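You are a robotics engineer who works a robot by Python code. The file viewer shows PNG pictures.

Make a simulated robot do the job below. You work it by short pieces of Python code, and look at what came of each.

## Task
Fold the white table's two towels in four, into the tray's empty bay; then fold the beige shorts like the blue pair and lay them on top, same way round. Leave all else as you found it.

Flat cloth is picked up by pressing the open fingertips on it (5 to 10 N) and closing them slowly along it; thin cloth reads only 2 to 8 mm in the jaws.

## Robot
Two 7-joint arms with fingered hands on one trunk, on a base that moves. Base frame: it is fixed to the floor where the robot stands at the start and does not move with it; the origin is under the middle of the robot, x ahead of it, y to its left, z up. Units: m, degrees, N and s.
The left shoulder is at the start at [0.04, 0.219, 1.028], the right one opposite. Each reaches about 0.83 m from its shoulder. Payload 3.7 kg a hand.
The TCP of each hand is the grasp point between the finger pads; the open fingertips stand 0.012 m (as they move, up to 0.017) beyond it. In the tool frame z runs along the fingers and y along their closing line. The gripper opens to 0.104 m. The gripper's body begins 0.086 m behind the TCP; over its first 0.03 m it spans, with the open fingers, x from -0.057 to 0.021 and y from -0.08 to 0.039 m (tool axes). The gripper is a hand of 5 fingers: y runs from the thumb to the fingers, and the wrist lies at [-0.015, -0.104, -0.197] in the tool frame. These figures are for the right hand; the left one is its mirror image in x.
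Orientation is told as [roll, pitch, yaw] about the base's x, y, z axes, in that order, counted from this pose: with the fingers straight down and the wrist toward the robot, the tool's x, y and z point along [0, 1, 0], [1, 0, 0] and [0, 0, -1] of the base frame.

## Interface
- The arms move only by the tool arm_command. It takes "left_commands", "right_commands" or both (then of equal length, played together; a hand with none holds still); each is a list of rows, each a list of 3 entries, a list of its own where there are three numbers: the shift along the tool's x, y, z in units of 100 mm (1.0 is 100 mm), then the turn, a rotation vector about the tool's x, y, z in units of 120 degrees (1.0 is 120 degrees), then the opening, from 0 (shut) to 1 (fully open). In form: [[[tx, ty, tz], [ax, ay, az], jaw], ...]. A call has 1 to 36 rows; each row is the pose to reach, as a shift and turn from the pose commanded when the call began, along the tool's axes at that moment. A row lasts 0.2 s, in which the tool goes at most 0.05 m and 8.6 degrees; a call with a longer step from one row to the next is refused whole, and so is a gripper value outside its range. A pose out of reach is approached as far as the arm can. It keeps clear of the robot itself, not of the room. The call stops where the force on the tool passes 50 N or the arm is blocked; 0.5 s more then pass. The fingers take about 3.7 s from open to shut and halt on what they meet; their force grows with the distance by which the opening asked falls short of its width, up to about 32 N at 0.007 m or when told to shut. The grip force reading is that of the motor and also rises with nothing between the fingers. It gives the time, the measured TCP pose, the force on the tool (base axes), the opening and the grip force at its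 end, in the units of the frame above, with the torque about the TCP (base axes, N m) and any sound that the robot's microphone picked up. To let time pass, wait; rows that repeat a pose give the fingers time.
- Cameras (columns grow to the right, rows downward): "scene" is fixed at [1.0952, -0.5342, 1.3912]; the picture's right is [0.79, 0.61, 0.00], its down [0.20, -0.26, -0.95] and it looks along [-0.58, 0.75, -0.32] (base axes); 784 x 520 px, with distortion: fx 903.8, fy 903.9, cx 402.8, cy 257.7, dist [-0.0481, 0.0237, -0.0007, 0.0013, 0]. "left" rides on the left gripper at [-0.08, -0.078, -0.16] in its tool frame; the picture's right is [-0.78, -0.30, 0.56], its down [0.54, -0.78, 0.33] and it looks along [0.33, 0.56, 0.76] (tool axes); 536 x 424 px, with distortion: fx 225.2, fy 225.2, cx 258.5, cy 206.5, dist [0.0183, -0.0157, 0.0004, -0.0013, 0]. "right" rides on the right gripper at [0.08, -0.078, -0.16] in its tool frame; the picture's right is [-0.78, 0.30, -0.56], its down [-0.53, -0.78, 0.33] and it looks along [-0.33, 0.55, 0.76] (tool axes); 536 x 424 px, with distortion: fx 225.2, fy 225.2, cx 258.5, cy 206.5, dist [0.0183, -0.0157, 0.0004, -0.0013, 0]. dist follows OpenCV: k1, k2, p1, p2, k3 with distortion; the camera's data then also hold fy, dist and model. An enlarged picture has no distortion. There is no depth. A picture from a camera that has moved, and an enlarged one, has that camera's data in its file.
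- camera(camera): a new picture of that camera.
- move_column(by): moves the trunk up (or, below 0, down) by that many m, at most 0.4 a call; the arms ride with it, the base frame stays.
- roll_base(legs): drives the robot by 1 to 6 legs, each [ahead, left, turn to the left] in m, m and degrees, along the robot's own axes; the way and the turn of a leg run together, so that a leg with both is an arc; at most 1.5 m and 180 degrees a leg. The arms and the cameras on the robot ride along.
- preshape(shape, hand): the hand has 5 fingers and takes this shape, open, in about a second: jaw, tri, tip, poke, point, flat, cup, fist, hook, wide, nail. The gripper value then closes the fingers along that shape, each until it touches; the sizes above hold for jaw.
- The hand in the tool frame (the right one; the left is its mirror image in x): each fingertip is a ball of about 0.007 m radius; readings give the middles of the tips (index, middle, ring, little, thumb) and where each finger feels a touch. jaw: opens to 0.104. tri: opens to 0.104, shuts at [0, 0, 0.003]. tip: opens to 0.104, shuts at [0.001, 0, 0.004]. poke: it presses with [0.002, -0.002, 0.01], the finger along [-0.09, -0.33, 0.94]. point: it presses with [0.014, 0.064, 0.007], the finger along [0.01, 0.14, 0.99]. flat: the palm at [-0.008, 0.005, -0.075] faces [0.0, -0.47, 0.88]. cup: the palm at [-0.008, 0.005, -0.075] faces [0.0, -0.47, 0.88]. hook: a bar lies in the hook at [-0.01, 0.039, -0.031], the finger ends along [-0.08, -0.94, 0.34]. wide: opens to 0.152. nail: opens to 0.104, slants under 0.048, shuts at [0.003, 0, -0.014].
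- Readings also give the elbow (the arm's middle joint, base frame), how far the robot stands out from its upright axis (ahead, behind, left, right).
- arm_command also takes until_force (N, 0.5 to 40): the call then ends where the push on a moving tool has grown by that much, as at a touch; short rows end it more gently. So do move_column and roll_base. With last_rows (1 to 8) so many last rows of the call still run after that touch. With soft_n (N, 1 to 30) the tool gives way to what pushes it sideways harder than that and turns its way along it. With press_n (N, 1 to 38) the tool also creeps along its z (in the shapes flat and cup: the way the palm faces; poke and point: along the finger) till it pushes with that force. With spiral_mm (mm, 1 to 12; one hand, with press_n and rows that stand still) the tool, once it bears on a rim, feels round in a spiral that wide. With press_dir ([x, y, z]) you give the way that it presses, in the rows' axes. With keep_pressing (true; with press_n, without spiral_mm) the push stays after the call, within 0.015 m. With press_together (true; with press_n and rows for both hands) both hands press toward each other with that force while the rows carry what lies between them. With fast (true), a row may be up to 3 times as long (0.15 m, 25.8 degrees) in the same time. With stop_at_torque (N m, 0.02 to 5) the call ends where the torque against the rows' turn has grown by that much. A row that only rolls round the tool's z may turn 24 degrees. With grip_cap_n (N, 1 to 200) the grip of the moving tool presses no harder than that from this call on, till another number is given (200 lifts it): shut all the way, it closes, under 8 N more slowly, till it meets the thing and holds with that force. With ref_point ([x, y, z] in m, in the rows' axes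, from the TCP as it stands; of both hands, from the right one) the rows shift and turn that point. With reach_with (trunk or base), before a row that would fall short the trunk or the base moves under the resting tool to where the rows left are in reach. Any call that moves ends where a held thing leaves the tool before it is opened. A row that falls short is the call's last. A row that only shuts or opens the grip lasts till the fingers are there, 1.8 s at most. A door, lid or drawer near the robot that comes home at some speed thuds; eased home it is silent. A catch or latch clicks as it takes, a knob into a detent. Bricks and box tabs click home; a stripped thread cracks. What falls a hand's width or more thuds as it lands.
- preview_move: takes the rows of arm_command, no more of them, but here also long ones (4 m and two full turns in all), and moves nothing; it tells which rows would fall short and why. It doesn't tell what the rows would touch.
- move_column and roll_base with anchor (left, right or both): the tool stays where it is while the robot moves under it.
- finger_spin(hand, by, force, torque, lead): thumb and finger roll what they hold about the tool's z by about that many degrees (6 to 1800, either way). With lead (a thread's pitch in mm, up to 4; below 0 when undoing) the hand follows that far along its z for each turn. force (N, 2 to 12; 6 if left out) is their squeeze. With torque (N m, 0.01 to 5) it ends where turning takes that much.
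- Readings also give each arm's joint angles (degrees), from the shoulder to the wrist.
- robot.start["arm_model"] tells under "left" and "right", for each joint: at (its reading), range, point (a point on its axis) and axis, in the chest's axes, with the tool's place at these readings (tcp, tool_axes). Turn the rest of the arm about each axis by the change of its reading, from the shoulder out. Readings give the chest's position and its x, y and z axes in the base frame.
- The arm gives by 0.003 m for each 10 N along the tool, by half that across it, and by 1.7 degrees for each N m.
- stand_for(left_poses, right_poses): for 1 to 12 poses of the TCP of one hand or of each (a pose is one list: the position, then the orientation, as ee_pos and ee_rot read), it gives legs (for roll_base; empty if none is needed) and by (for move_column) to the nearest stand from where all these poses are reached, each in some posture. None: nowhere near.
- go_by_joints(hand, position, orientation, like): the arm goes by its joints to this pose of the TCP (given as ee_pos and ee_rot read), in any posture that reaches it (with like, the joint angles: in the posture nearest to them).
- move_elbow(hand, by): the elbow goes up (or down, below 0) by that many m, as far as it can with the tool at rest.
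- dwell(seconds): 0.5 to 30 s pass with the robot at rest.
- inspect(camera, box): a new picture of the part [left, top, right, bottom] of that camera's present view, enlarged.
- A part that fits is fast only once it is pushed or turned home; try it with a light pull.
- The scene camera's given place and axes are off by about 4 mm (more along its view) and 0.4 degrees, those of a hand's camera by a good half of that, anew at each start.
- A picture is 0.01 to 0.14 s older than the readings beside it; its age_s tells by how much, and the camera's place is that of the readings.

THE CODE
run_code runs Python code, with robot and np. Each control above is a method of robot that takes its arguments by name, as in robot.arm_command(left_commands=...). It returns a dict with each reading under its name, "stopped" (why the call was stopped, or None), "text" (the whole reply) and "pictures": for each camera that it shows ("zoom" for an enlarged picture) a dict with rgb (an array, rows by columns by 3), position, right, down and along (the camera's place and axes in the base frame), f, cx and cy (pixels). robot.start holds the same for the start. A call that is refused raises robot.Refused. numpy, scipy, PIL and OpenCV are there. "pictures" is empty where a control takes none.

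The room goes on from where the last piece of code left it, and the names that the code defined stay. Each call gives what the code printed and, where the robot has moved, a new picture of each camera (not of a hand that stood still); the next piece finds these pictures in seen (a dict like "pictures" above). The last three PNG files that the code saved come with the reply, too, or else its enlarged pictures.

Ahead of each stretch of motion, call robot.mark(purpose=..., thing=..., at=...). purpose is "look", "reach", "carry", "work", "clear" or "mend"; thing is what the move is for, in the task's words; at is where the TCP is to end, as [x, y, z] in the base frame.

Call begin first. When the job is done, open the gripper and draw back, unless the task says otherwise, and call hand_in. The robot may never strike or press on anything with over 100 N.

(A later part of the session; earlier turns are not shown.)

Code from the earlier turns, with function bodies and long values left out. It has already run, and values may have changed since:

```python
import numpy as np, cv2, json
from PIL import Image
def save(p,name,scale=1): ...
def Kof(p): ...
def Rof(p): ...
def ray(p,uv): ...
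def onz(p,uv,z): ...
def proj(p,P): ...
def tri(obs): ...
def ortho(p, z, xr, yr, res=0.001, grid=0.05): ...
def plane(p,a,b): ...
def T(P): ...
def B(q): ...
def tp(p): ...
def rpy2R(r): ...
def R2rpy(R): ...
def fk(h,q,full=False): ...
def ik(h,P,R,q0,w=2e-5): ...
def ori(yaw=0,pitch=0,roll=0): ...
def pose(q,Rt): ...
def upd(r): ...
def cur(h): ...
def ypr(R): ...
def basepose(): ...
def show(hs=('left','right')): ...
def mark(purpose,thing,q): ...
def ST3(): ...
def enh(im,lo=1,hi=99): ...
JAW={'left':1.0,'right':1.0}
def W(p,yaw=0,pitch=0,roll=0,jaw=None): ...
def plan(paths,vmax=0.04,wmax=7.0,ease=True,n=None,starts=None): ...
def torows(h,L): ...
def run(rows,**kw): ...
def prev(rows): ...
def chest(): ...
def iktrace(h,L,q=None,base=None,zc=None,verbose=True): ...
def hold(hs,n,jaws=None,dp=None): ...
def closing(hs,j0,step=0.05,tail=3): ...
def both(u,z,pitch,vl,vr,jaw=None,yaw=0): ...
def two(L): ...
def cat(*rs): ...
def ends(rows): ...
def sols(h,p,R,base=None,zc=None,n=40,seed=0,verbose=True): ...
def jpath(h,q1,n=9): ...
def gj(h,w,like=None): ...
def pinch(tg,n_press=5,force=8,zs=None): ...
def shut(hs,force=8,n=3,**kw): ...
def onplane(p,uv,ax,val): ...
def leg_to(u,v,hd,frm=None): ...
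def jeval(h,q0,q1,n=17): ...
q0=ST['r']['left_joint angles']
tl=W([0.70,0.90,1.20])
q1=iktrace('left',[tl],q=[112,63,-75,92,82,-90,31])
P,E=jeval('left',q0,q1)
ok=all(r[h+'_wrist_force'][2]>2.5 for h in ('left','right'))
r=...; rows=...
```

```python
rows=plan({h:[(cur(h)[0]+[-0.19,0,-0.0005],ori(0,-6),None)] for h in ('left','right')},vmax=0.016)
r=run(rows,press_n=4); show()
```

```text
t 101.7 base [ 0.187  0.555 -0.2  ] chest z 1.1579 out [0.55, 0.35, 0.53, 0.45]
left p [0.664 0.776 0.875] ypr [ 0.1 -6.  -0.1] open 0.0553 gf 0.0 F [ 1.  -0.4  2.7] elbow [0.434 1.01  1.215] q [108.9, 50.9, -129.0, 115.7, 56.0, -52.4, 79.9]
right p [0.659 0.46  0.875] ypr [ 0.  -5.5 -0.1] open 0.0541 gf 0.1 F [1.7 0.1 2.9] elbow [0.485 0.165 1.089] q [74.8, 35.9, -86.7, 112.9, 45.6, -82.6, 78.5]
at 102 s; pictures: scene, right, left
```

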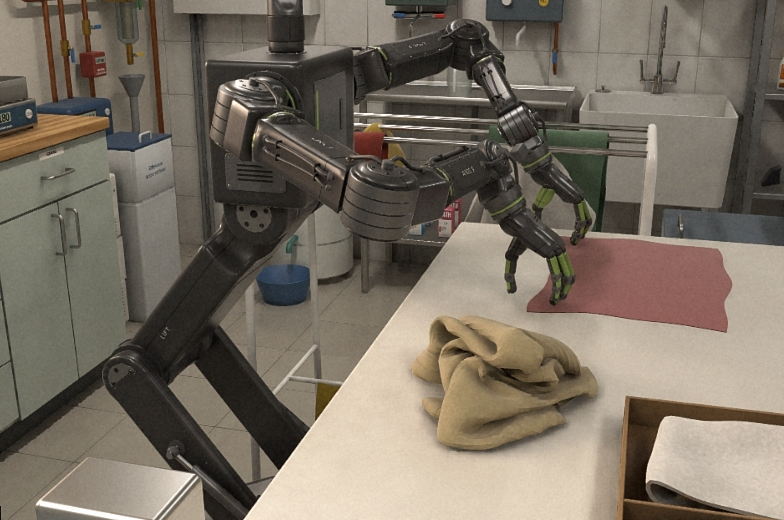

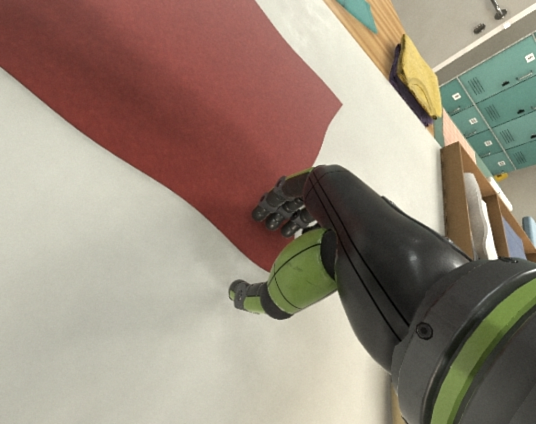

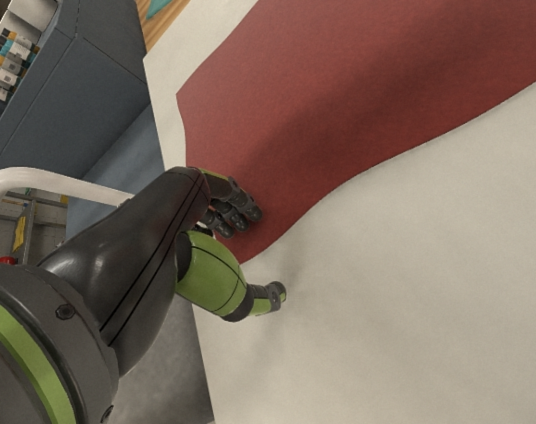

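```python
PC=ST3()
def redmask(im):
    im=im.astype(int); return (im[...,0]>im[...,1]*1.3)&(im[...,0]>im[...,2]*1.25)&(im[...,0]>50)&(im[...,1]-im[...,2]<25)
xr,yr=(0.6,1.05),(0.3,0.92)
ims=[]
for k,z in (('right',0.859),('left',0.859),('scene',0.853)):
    o=ortho(PC[k],z,xr,yr,res=0.001,grid=0); m=redmask(o)
    print(k,[(v,round(xr[1]-np.where(m[:,int((yr[1]-v)*1000)])[0].max()*0.001,3),round(xr[1]-np.where(m[:,int((yr[1]-v)*1000)])[0].min()*0.001,3)) for v in (0.43,0.47,0.52,0.6,0.7,0.77,0.8) if m[:,int((yr[1]-v)*1000)].any()])
    print('  ',[(u,round(yr[1]-np.where(m[int((xr[1]-u)*1000)])[0].max()*0.001,3),round(yr[1]-np.where(m[int((xr[1]-u)*1000)])[0].min()*0.001,3)) for u in (0.68,0.75,0.81,0.87,0.93) if m[int((xr[1]-u)*1000)].any()])
    ims.append(ortho(PC[k],z,xr,yr,res=0.001))
Image.fromarray(np.vstack([np.hstack(ims[:2]),np.hstack([ims[2],ims[2]*0])])).save('a.png')
```

```text
right [(0.43, np.float64(0.654), np.float64(0.953)), (0.47, np.float64(0.658), np.float64(0.955)), (0.52, np.float64(0.669), np.float64(0.955)), (0.6, np.float64(0.673), np.float64(0.957)), (0.7, np.float64(0.715), np.float64(0.737))]
   [(0.68, np.float64(0.424), np.float64(0.658)), (0.75, np.float64(0.418), np.float64(0.693)), (0.81, np.float64(0.42), np.float64(0.664)), (0.87, np.float64(0.418), np.float64(0.637)), (0.93, np.float64(0.409), np.float64(0.611))]
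left [(0.52, np.float64(0.719), np.float64(0.723)), (0.6, np.float64(0.672), np.float64(0.876)), (0.7, np.float64(0.683), np.float64(0.973)), (0.77, np.float64(0.671), np.float64(0.975)), (0.8, np.float64(0.668), np.float64(0.972))]
   [(0.68, np.float64(0.558), np.float64(0.815)), (0.75, np.float64(0.539), np.float64(0.784)), (0.81, np.float64(0.57), np.float64(0.834)), (0.87, np.float64(0.598), np.float64(0.83)), (0.93, np.float64(0.625), np.float64(0.827))]
scene [(0.43, np.float64(0.651), np.float64(0.956)), (0.47, np.float64(0.658), np.float64(0.955)), (0.52, np.float64(0.668), np.float64(0.957)), (0.6, np.float64(0.712), np.float64(0.975)), (0.7, np.float64(0.693), np.float64(0.969)), (0.77, np.float64(0.679), np.float64(0.969)), (0.8, np.float64(0.673), np.float64(0.965))]
   [(0.68, np.float64(0.402), np.float64(0.806)), (0.75, np.float64(0.417), np.float64(0.813)), (0.81, np.float64(0.41), np.float64(0.824)), (0.87, np.float64(0.406), np.float64(0.81)), (0.93, np.float64(0.396), np.float64(0.805))]
at 102 s; pictures: a.png
```

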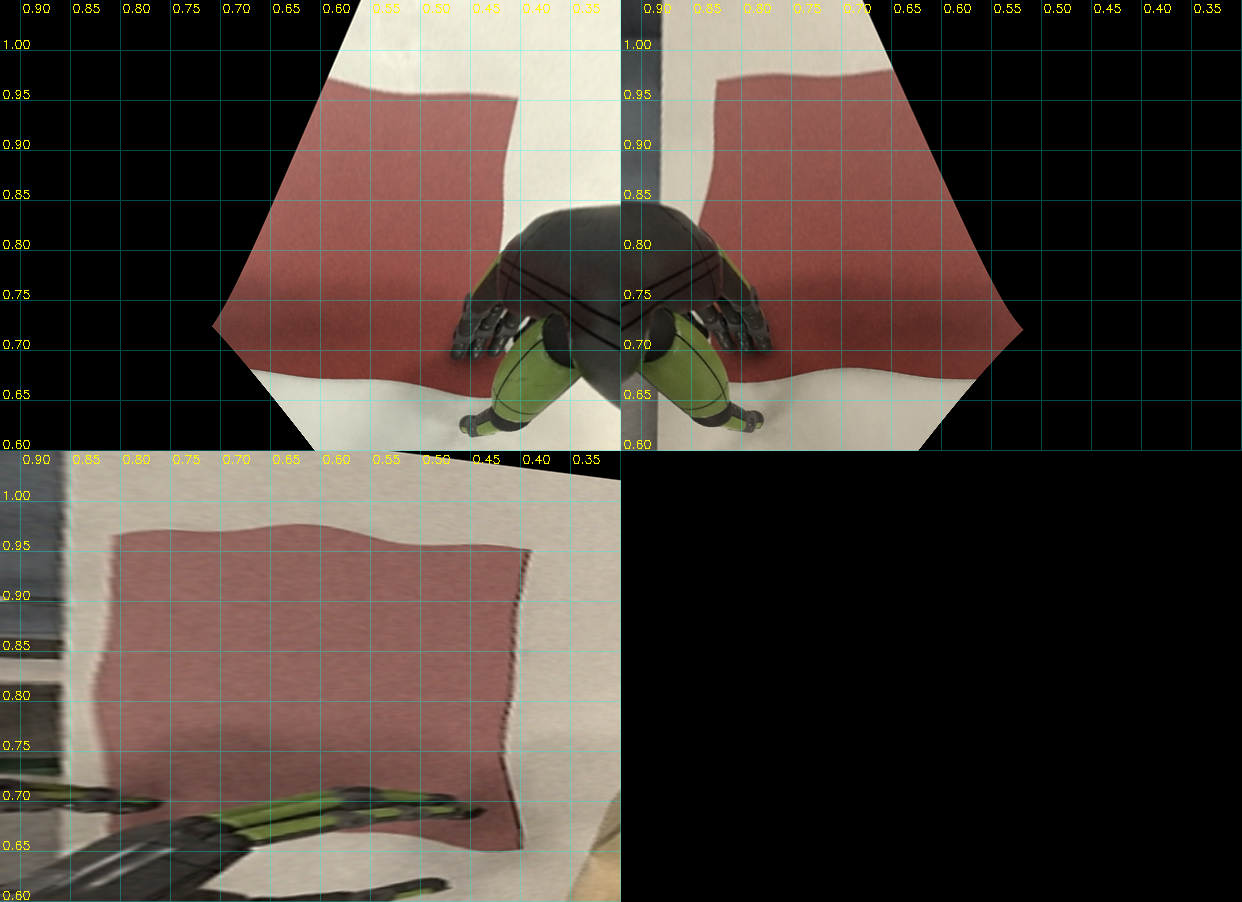

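```python
pl=np.array([0.825,0.792,0.874]);pr=np.array([0.811,0.468,0.874])
mark('reach','red towel',pr)
rows=plan({'left':[W([0.675,0.777,0.90],0,-5),W([0.76,0.786,0.915],-2,-2),W(pl+[0,0,0.018],-2.5,0,jaw=0.58)],
           'right':[W([0.67,0.461,0.90],0,-5),W([0.75,0.465,0.915],-2,-2),W(pr+[0,0,0.018],-2.5,0,jaw=0.58)]},vmax=0.03)
r=run(rows)
mark('work','red towel',pr)
r=pinch({'left':(pl,ori(-2.5)),'right':(pr,ori(-2.5))},force=7,n_press=5)
if all(r[h+'_wrist_force'][2]>4.5 for h in ('left','right')): r=shut(('left','right'),force=7,n=2)
save(robot.inspect(camera='scene',box=[500,190,750,350])['pictures']['zoom'],'a.png')
```

```text
t 106.6 base [ 0.187  0.555 -0.2  ] chest z 1.1576 out [0.71, 0.35, 0.48, 0.39]
left p [0.825 0.791 0.872] ypr [-2.5  0.3 -0.1] open 0.061 gf 0.0 F [-0.9  1.2  9.1] elbow [0.49  0.953 1.184] q [97.9, 37.6, -120.9, 77.5, 70.2, -38.3, 54.1]
right p [0.811 0.468 0.87 ] ypr [-2.5 -0.  -0.3] open 0.0614 gf 0.1 F [-0.4 -1.5  8.6] elbow [0.518 0.233 1.089] q [76.3, 22.2, -85.0, 76.8, 44.8, -68.1, 63.9]
STOPPED: stopped in row 2 (left hand): the held thing left the tool; the commanded pose is now the measured one
t 110.3 base [ 0.187  0.555 -0.2  ] chest z 1.1576 out [0.68, 0.35, 0.48, 0.39]
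left p [0.825 0.79  0.873] ypr [-2.6  0.2 -0.1] open 0.0 gf 0.0 F [-1.4  0.1  5.5] elbow [0.489 0.953 1.184] q [98.0, 37.8, -120.8, 78.0, 70.0, -38.5, 54.3]
right p [0.811 0.468 0.872] ypr [-2.5  0.3 -0.3] open 0.0038 gf 31.7 F [-0.7 -0.9  3.3] elbow [0.518 0.231 1.089] q [76.4, 22.5, -84.9, 77.5, 44.4, -68.4, 64.2]
[[-0.0065, 0.0005, 0.004], [0.0111, -0.0007, 0.0041], [0.0283, 0.0002, 0.0013], [0.0432, 0.0022, -0.0123], [0.0008, -0.0096, 0.0041]]
[[0.0053, 0.0128, 0.004], [-0.0086, 0.0011, 0.0019], [-0.0286, 0.0011, -0.0003], [-0.043, 0.0034, -0.0116], [0.0075, -0.0013, -0.0016]]
at 110 s; pictures: scene, right, left, a.png
```

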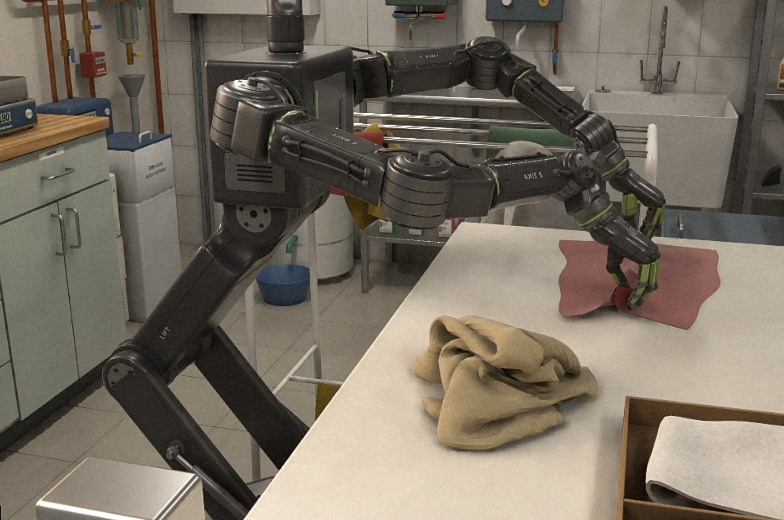

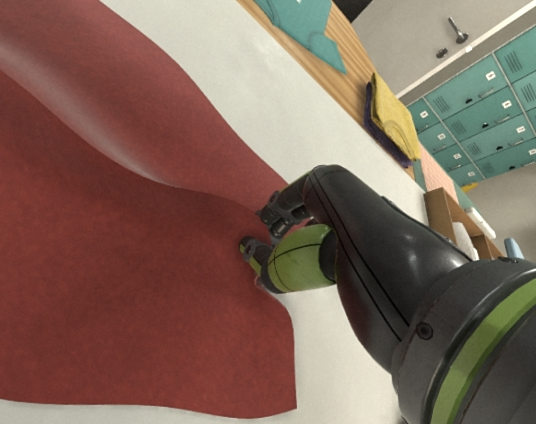

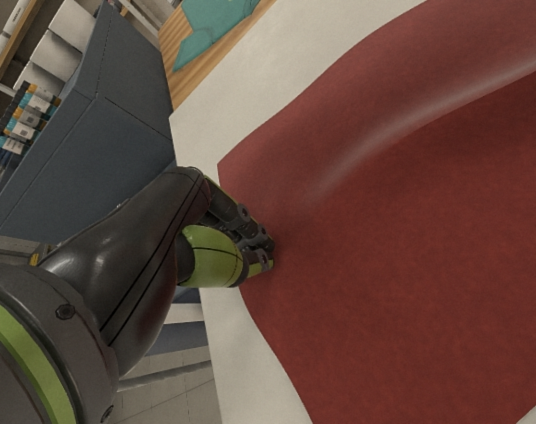

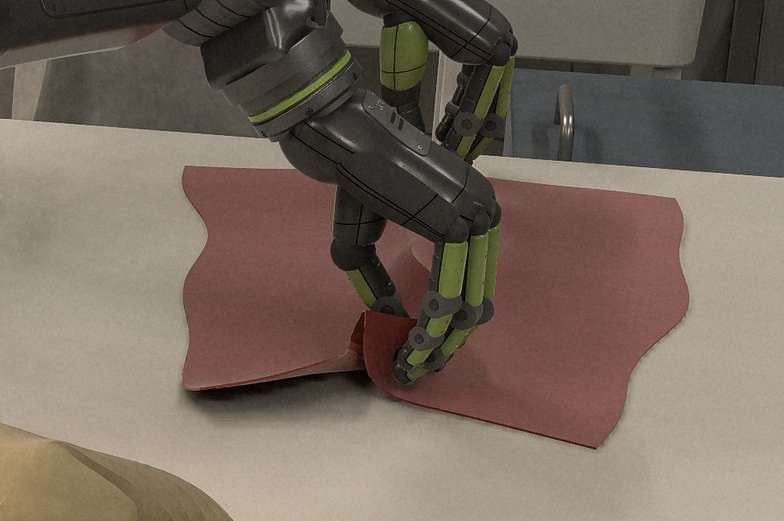

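```python
PD=ST3()
zl_=robot.inspect(camera='left',box=[190,140,400,330])['pictures']['zoom']; save(zl_,'b.png',1.8)
ims=[ortho(PD[k],z,xr,yr,res=0.001) for k,z in (('right',0.859),('left',0.859),('scene',0.853))]
Image.fromarray(np.vstack([np.hstack(ims[:2]),np.hstack([ims[2],ims[2]*0])])).save('a.png')
print(r['text'][:900])
```

```text
time: 110.3
left_ee_pos: [0.4447, 1.0522, 0.8726]
left_ee_rot: [-0.1, -0.2, 20.7]
left_wrist_force: [-1.3, -0.4, 5.5]
left_mean force: [-1.04, -0.49, 4.35]
left_wrist_torque: [0.03, 0.13, 0.02]
left_opening: 0.0
left_finger_force: 0.0
left_shape: jaw
left_fingertips: [[-0.0065, 0.0005, 0.004], [0.0111, -0.0007, 0.0041], [0.0283, 0.0002, 0.0013], [0.0432, 0.0022, -0.0123], [0.0008, -0.0096, 0.0041]]
left_joint angles: [98.0, 37.8, -120.8, 78.0, 70.0, -38.5, 54.3]
left_elbow: [0.072, 1.0691, 1.184]
right_ee_pos: [0.5602, 0.7504, 0.872]
right_ee_rot: [-0.3, -0.3, 20.8]
right_wrist_force: [-0.3, -1.1, 3.3]
right_mean force: [0.91, -0.7, 7.24]
right_wrist_torque: [0.08, -0.01, 0.03]
right_opening: 0.0038
right_finger_force: 31.7
right_shape: jaw
right_fingertips: [[0.0053, 0.0128, 0.004], [-0.0086, 0.0011, 0.0019], [-0.0286, 0.0011, -0.0003], [-0.043, 0.0034, -0.0116], [0.0075, -0.0013, -0.00
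at 111 s; pictures: b.png, a.png
```

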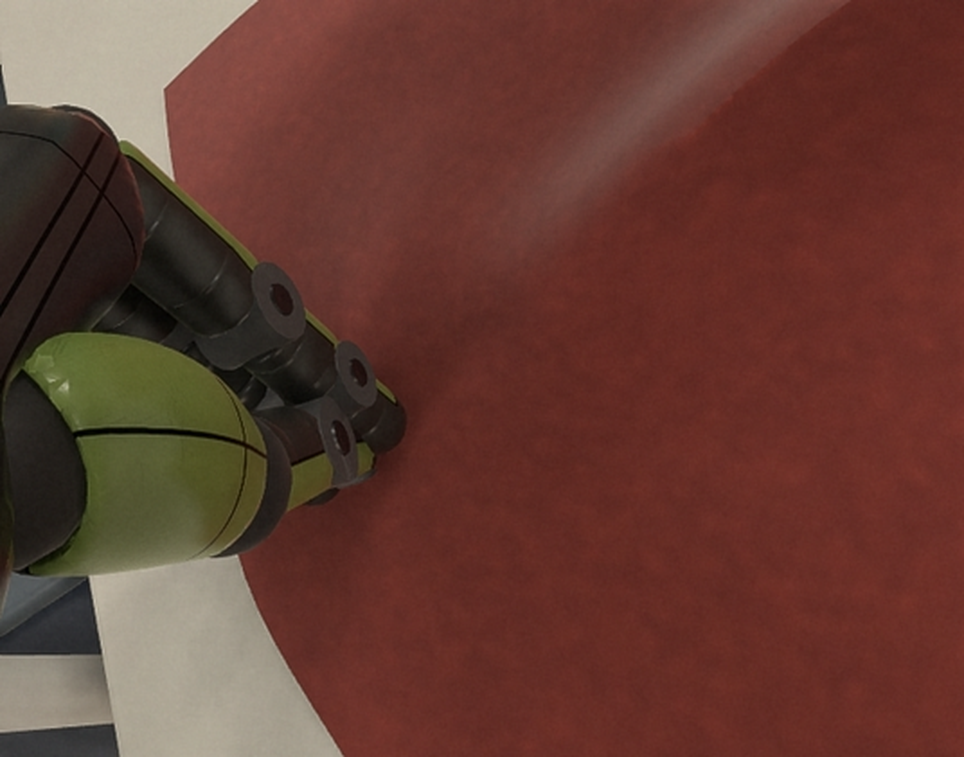

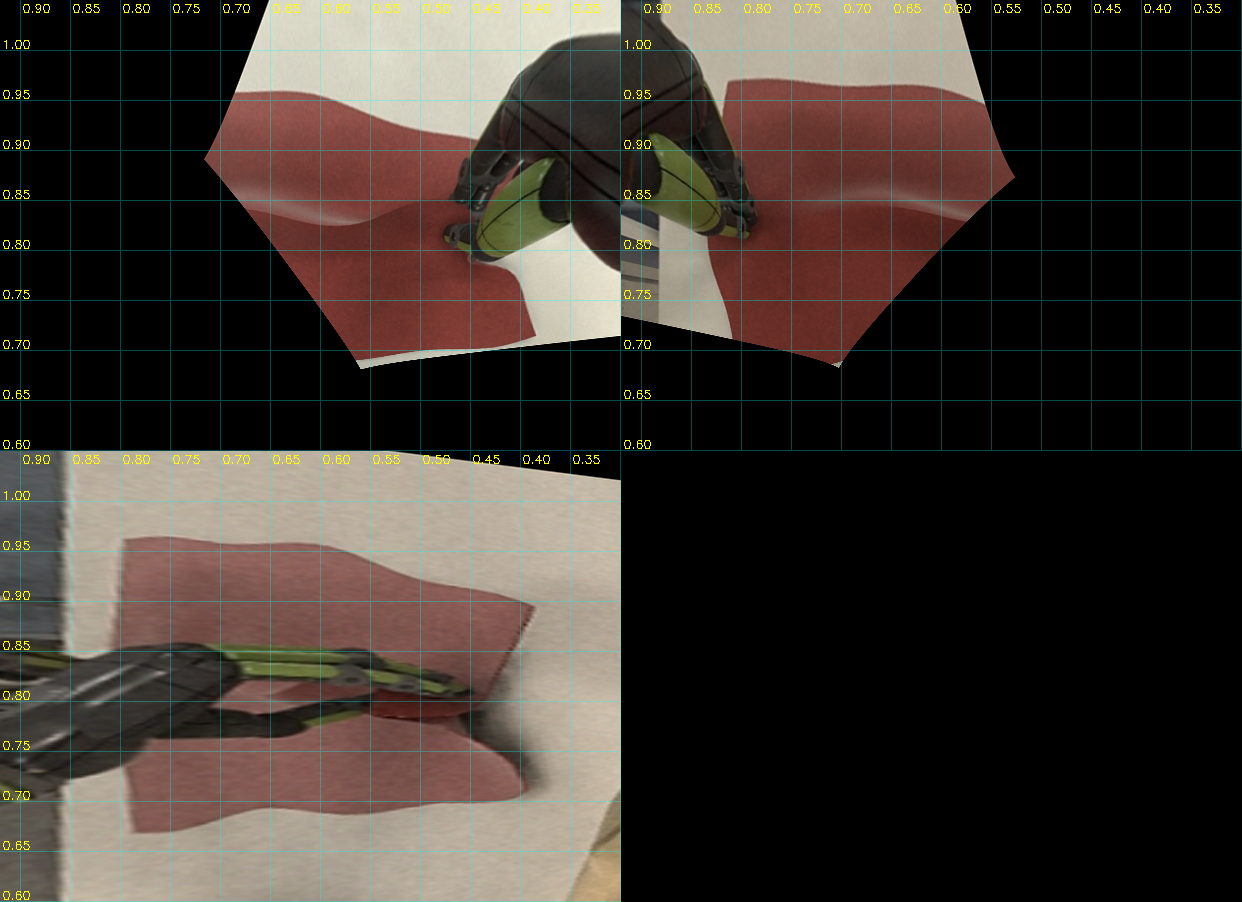

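```python
pl=np.array([0.826,0.778,0.873])
mark('mend','red towel',pl)
rows={'left':[(np.array([0.825,0.79,0.882]),ori(-2.5),0.0),(np.array([0.826,0.784,0.887]),ori(-2.5),0.4),(np.array([0.826,0.778,0.888]),ori(-2.5),0.8),(np.array([0.826,0.778,0.888]),ori(-2.5),0.8)]}
r=run(rows); show(('left',))
while r['left_opening']<0.078:
    r=run(hold(('left',),1,jaws=[0.8])); print(r['left_opening'])
r=pinch({'left':(pl,ori(-2.5))},force=9,n_press=5)
print(r['text'][:420])
```

```text
t 112.5 base [ 0.187  0.555 -0.2  ] chest z 1.1574 out [0.71, 0.35, 0.47, 0.39]
left p [0.826 0.778 0.885] ypr [-2.6  0.1 -0.1] open 0.0815 gf 0.0 F [-0.1 -0.2 -0.1] elbow [0.492 0.949 1.19 ] q [99.0, 36.8, -119.8, 78.5, 70.5, -40.6, 54.8]
t 114.9 base [ 0.187  0.555 -0.2  ] chest z 1.1576 out [0.71, 0.35, 0.47, 0.39]
left p [0.827 0.777 0.871] ypr [-2.4  0.3  0.2] open 0.083 gf 0.0 F [-2.5  2.2 11.4] elbow [0.495 0.946 1.181] q [97.1, 36.1, -119.6, 77.5, 68.6, -39.8, 56.1]
time: 114.9
left_ee_pos: [0.4519, 1.0405, 0.8714]
left_ee_rot: [0.2, -0.3, 20.9]
left_wrist_force: [-3.2, 1.0, 11.4]
left_mean force: [-1.69, 0.64, 8.89]
left_wrist_torque: [0.08, -0.21, -0.03]
left_opening: 0.083
left_finger_force: 0.0
left_shape: jaw
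left_fingertips: [[-0.0053, 0.0488, 0.0043], [0.0108, 0.0472, 0.0037], [0.0282, 0.0482, -0.0001], [0.0433, 0.0479, -0.0153], [0.001, -0.0502, 0.0032]]
left_joint angle
at 115 s; pictures: scene, left
```

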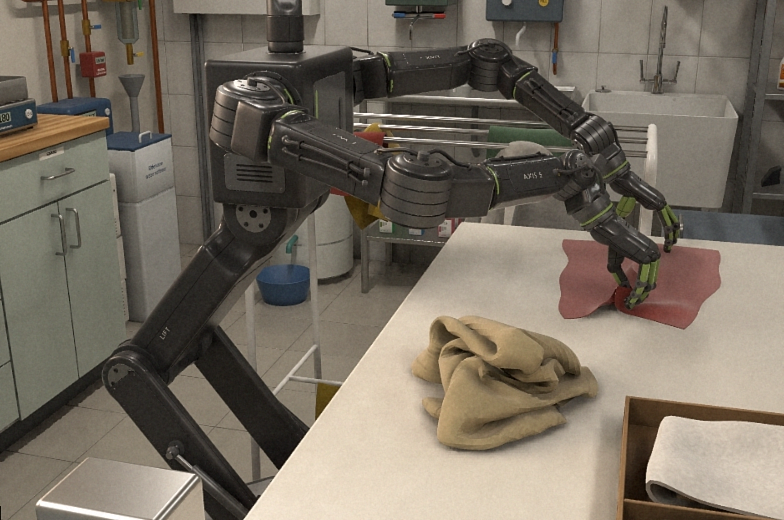

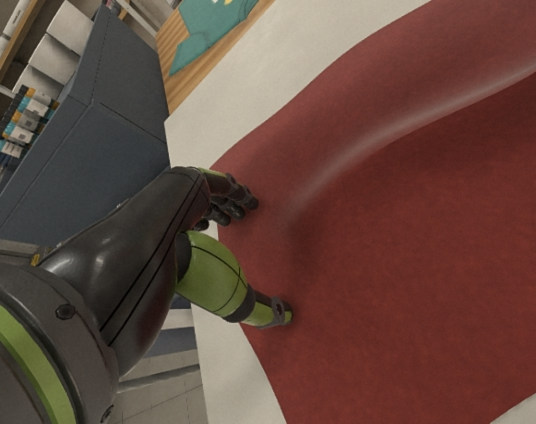

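```python
r=shut(('left',),force=9,n=3)
save(robot.inspect(camera='left',box=[170,140,400,330])['pictures']['zoom'],'b.png',1.5)
```

```text
t 120.4 base [ 0.187  0.555 -0.2  ] chest z 1.1576 out [0.68, 0.35, 0.47, 0.39]
left p [0.826 0.775 0.872] ypr [-2.6  0.2  0. ] open 0.0068 gf 31.7 F [-0.4 -1.5 10. ] elbow [0.495 0.946 1.181] q [97.0, 36.1, -119.3, 77.5, 68.9, -39.9, 55.7]
[[-0.0049, 0.0133, 0.0026], [0.0115, 0.0015, 0.0042], [0.0286, 0.0016, 0.0], [0.0424, 0.0036, -0.012], [-0.003, -0.0047, -0.0015]]
at 120 s; pictures: scene, left, b.png
```

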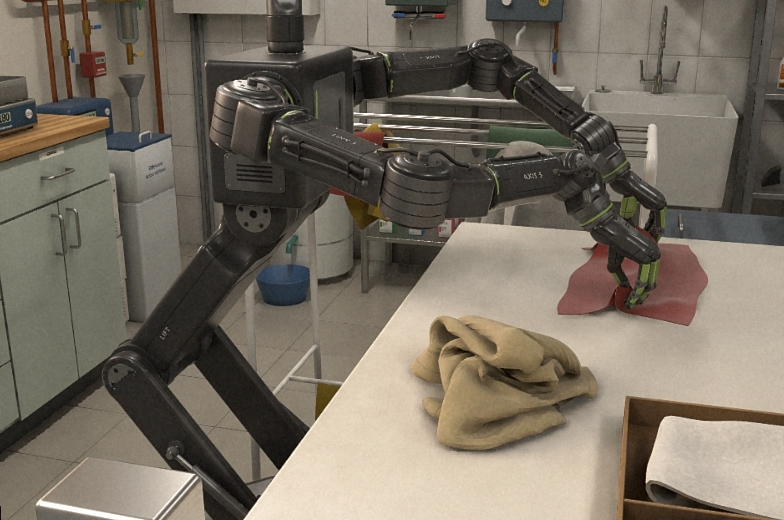

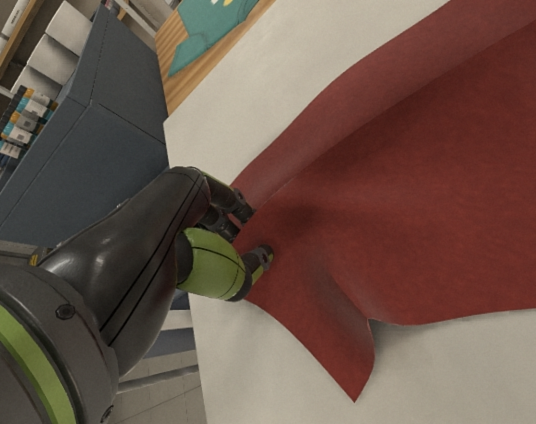

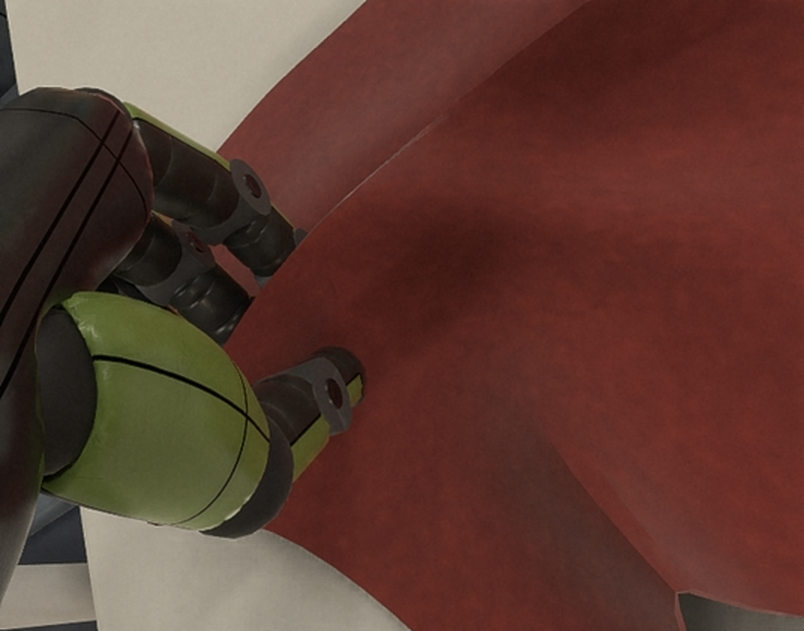

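```python
mark('work','red towel',[0.815,0.455,0.995])
rows=plan({'left':[W([0.824,0.775,0.92],-2,3),W([0.815,0.766,1.0],0,12)],'right':[W([0.811,0.466,0.92],-2,3),W([0.815,0.455,1.0],0,12)]},vmax=0.02)
r=run(rows); show()
save(robot.inspect(camera='scene',box=[520,150,750,350])['pictures']['zoom'],'a.png')
```

```text
t 122.6 base [ 0.187  0.555 -0.2  ] chest z 1.1573 out [0.67, 0.35, 0.5, 0.43]
left p [0.816 0.768 0.993] ypr [ 0.4 11.5  0.1] open 0.0036 gf 31.7 F [ 0.4 -0.2 -0.5] elbow [0.461 0.977 1.232] q [109.7, 43.2, -116.5, 95.0, 56.7, -49.8, 70.2]
right p [0.815 0.456 0.997] ypr [-0.2 11.7 -0.1] open 0.0 gf 32.0 F [ 0.5 -0.6 -0.5] elbow [0.51  0.196 1.139] q [85.6, 29.4, -81.5, 91.1, 42.7, -73.2, 65.3]
at 123 s; pictures: scene, right, left, a.png
```

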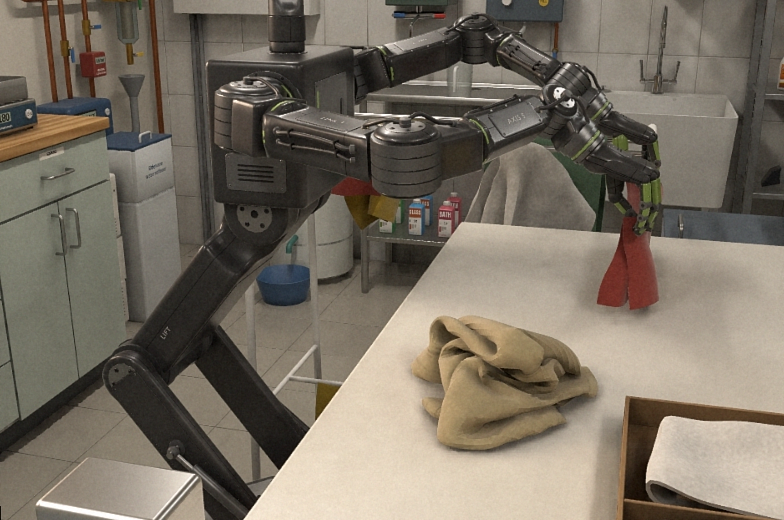

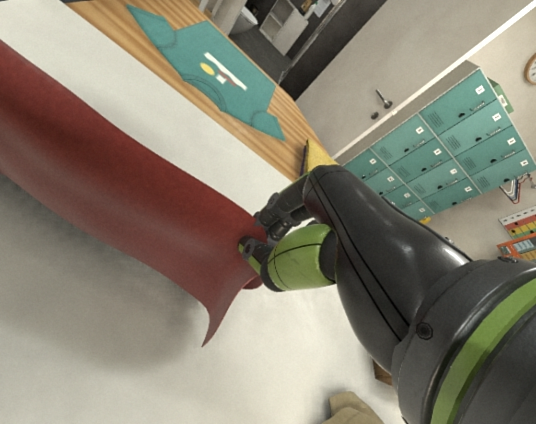

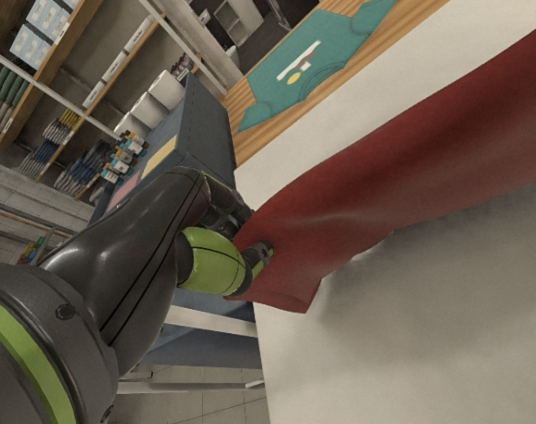

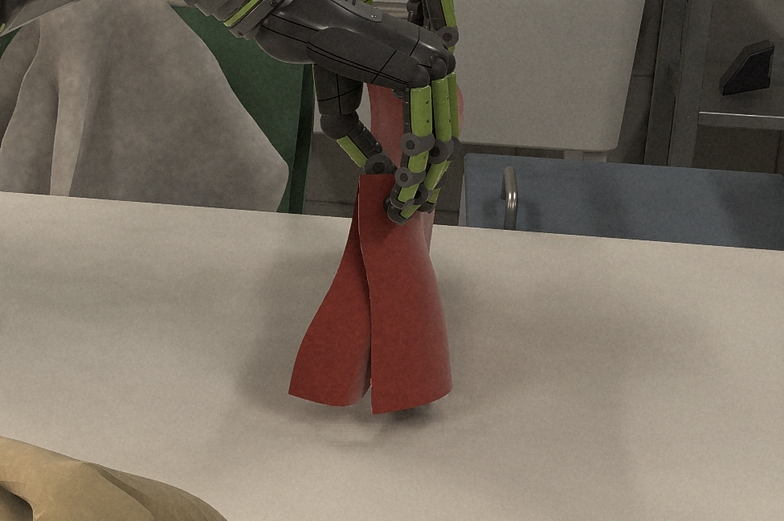

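```python
vl,vr=0.760,0.448
mark('work','red towel',[0.65,vr,0.884])
rows=plan(two([both(0.79,0.981,20,vl+0.004,vr+0.004),both(0.745,0.968,28,vl,vr),both(0.695,0.936,30,vl,vr),both(0.65,0.884,30,vl,vr)]),vmax=0.016,wmax=5)
prev(rows); iktrace('left',[rows['left'][8],rows['left'][-1]])
r=run(rows); show()
save(robot.inspect(camera='scene',box=[440,170,690,350])['pictures']['zoom'],'a.png')
```

```text
15 rows; every row is in reach
left fingertips at the last pose, as now bent (base frame): [[0.31, 0.957, 0.888], [0.294, 0.969, 0.881], [0.285, 0.981, 0.884], [0.275, 0.992, 0.895], [0.296, 0.95, 0.884]]
right fingertips at the last pose, as now bent (base frame): [[0.431, 0.679, 0.885], [0.421, 0.659, 0.88], [0.432, 0.643, 0.883], [0.434, 0.627, 0.895], [0.417, 0.675, 0.884]]
left [0.703 0.76  0.943] [ 0. 30.  0.] err 0.000 [  94.   58. -116.  129.    5.  -67.  101.] elb [0.41 1.03 1.16]
left [0.65  0.76  0.884] [ 0. 30.  0.] err 0.000 [  83.   59. -121.  134.  -11.  -74.  109.] elb [0.41 1.04 1.13]
t 126.7 base [ 0.187  0.555 -0.2  ] chest z 1.1582 out [0.49, 0.35, 0.55, 0.48]
left p [0.649 0.761 0.884] ypr [-0.2 30.   0.2] open 0.0036 gf 32.1 F [-0.2 -0.4  0.8] elbow [0.409 1.035 1.132] q [85.0, 58.3, -123.2, 133.6, -11.0, -74.7, 109.9]
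right p [0.65  0.447 0.884] ypr [ 0.4 29.9 -0.3] open 0.0 gf 31.6 F [-0.  -1.6  1.9] elbow [0.448 0.141 1.042] q [63.0, 41.1, -97.1, 129.6, -8.7, -88.6, 95.1]
at 127 s; pictures: scene, right, left, a.png
```

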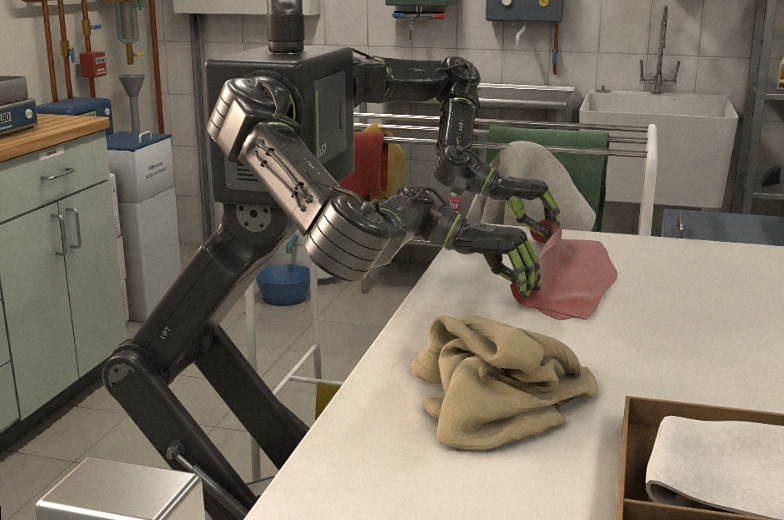

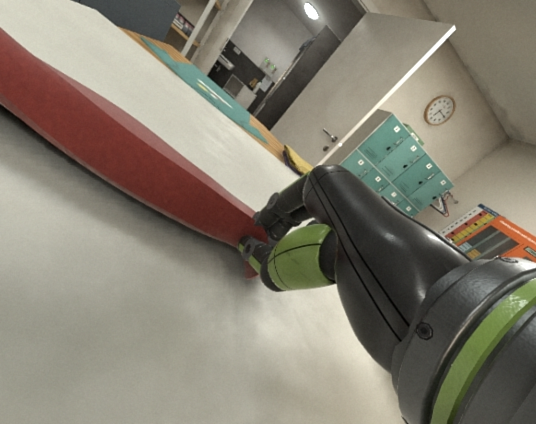

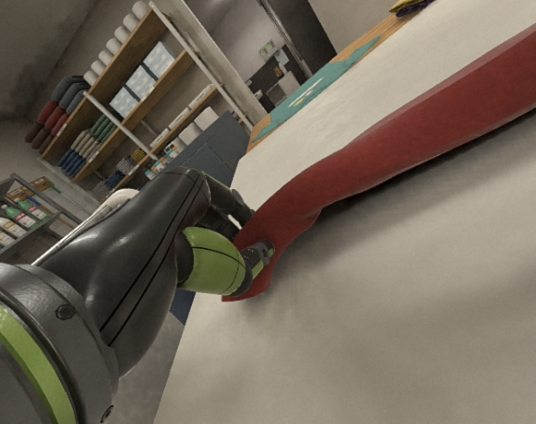

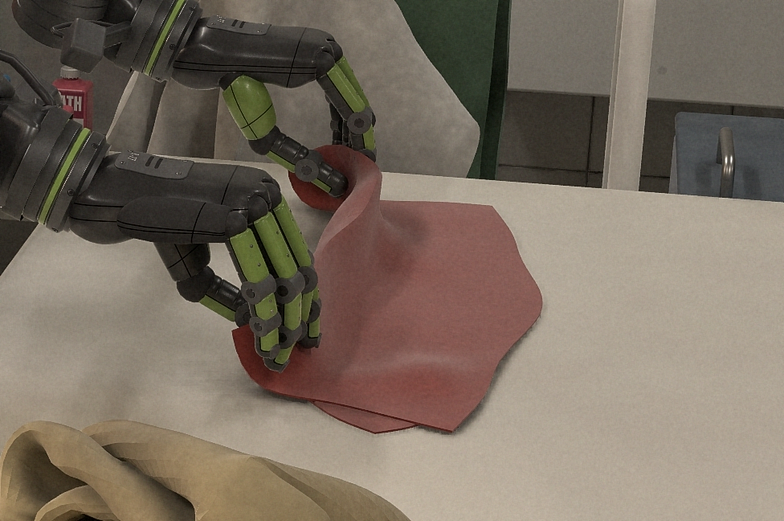

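```python
rel={h:[(cur(h)[0]+np.array([-0.003,0,0.001])*i,cur(h)[1],j) for i,j in enumerate([0.15,0.3,0.45,0.55,0.62,0.62,0.62,0.62],1)] for h in ('left','right')}
J0=dict(JAW); JAW.update(left=0.62,right=0.62)
go=plan({'left':[W([0.625,0.762,0.94],0,22),W([0.66,0.80,1.0],0,8),W([0.70,0.84,1.05],0,0,jaw=0.7)],
         'right':[W([0.625,0.448,0.94],0,22),W([0.66,0.45,0.99],8,10,jaw=0.75),W([0.70,0.46,1.02],25,3,jaw=0.8)]},starts=ends(rel))
JAW.update(J0)
rows=cat(rel,go); prev(rows)
mark('clear','red towel',[0.70,0.46,1.02])
r=run(rows); show()
save(robot.inspect(camera='scene',box=[470,200,660,340])['pictures']['zoom'],'a.png',1.3)
```

```text
15 rows; every row is in reach
left fingertips at the last pose, as now bent (base frame): [[0.325, 1.05, 1.047], [0.307, 1.061, 1.045], [0.299, 1.074, 1.05], [0.296, 1.088, 1.062], [0.312, 1.043, 1.051]]
right fingertips at the last pose, as now bent (base frame): [[0.465, 0.713, 1.015], [0.465, 0.69, 1.018], [0.482, 0.68, 1.02], [0.494, 0.671, 1.032], [0.455, 0.704, 1.021]]
t 130.8 base [ 0.187  0.555 -0.2  ] chest z 1.1568 out [0.59, 0.35, 0.57, 0.48]
left p [0.7  0.84 1.05] ypr [-0.1  0.1 -0.1] open 0.0697 gf 0.0 F [ 0.3 -0.  -0.3] elbow [0.371 1.047 1.235] q [121.4, 62.8, -111.7, 109.8, 77.5, -65.9, 50.4]
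right p [0.7   0.459 1.019] ypr [24.8  3.2  0. ] open 0.0815 gf 0.0 F [-0.2  0.3 -0.2] elbow [0.475 0.14  1.141] q [84.9, 41.3, -73.4, 110.4, 63.4, -74.0, 44.0]
at 131 s; pictures: scene, right, left, a.png
```

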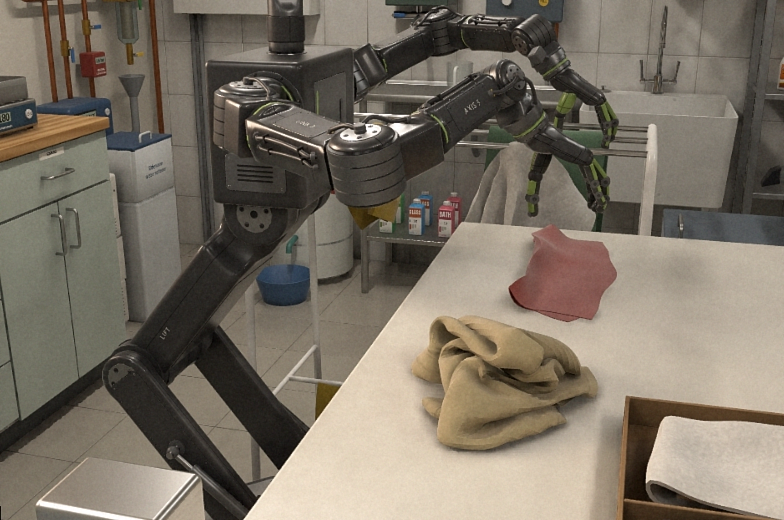

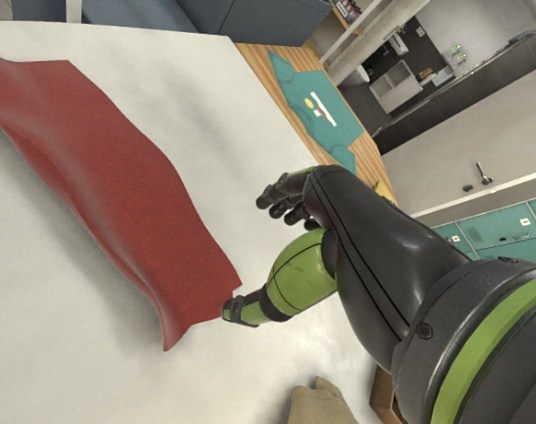

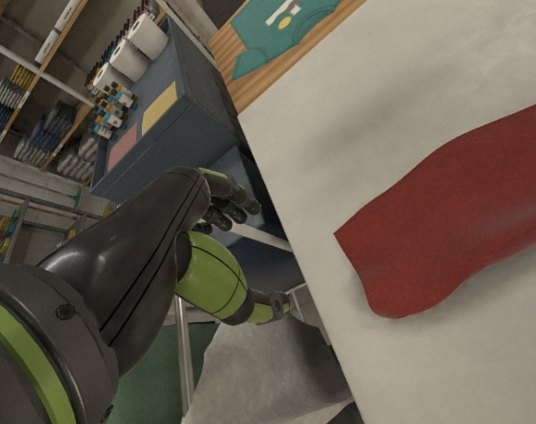

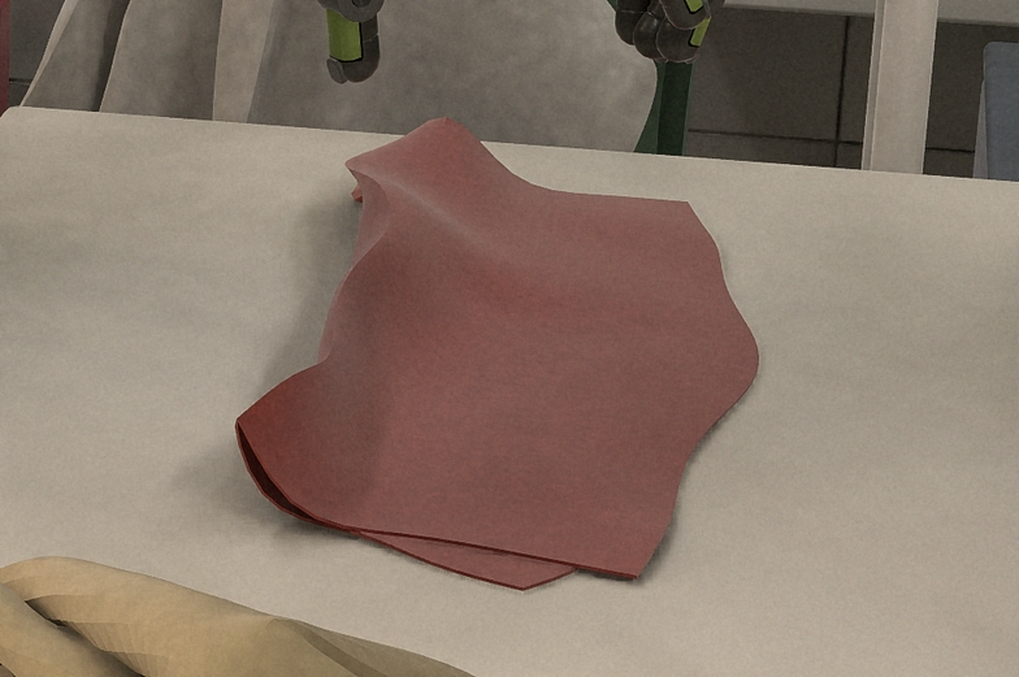

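```python
PE=ST3()
a=robot.inspect(camera='left',box=[310,130,536,340])['pictures']['zoom']; b=robot.inspect(camera='right',box=[0,40,270,370])['pictures']['zoom']
def gam(p,g=0.6,s=1.6):
    im=(255*(p['rgb']/255.)**g).astype(np.uint8); return cv2.resize(im,None,fx=s,fy=s,interpolation=cv2.INTER_CUBIC)
Image.fromarray(np.hstack([gam(a),gam(b)])).save('a.png')
c=robot.inspect(camera='scene',box=[505,215,585,275])['pictures']['zoom']; Image.fromarray(gam(c,0.7,1.2)).save('b.png')
xr,yr=(0.55,0.9),(0.3,0.92)
ims=[ortho(PE[k],z,xr,yr,res=0.001) for k,z in (('right',0.862),('left',0.862),('scene',0.854))]
Image.fromarray(np.vstack([np.hstack(ims[:2]),np.hstack([ims[2],ims[2]*0])])).save('c.png')
```

```text
at 131 s; pictures: a.png, b.png, c.png
```

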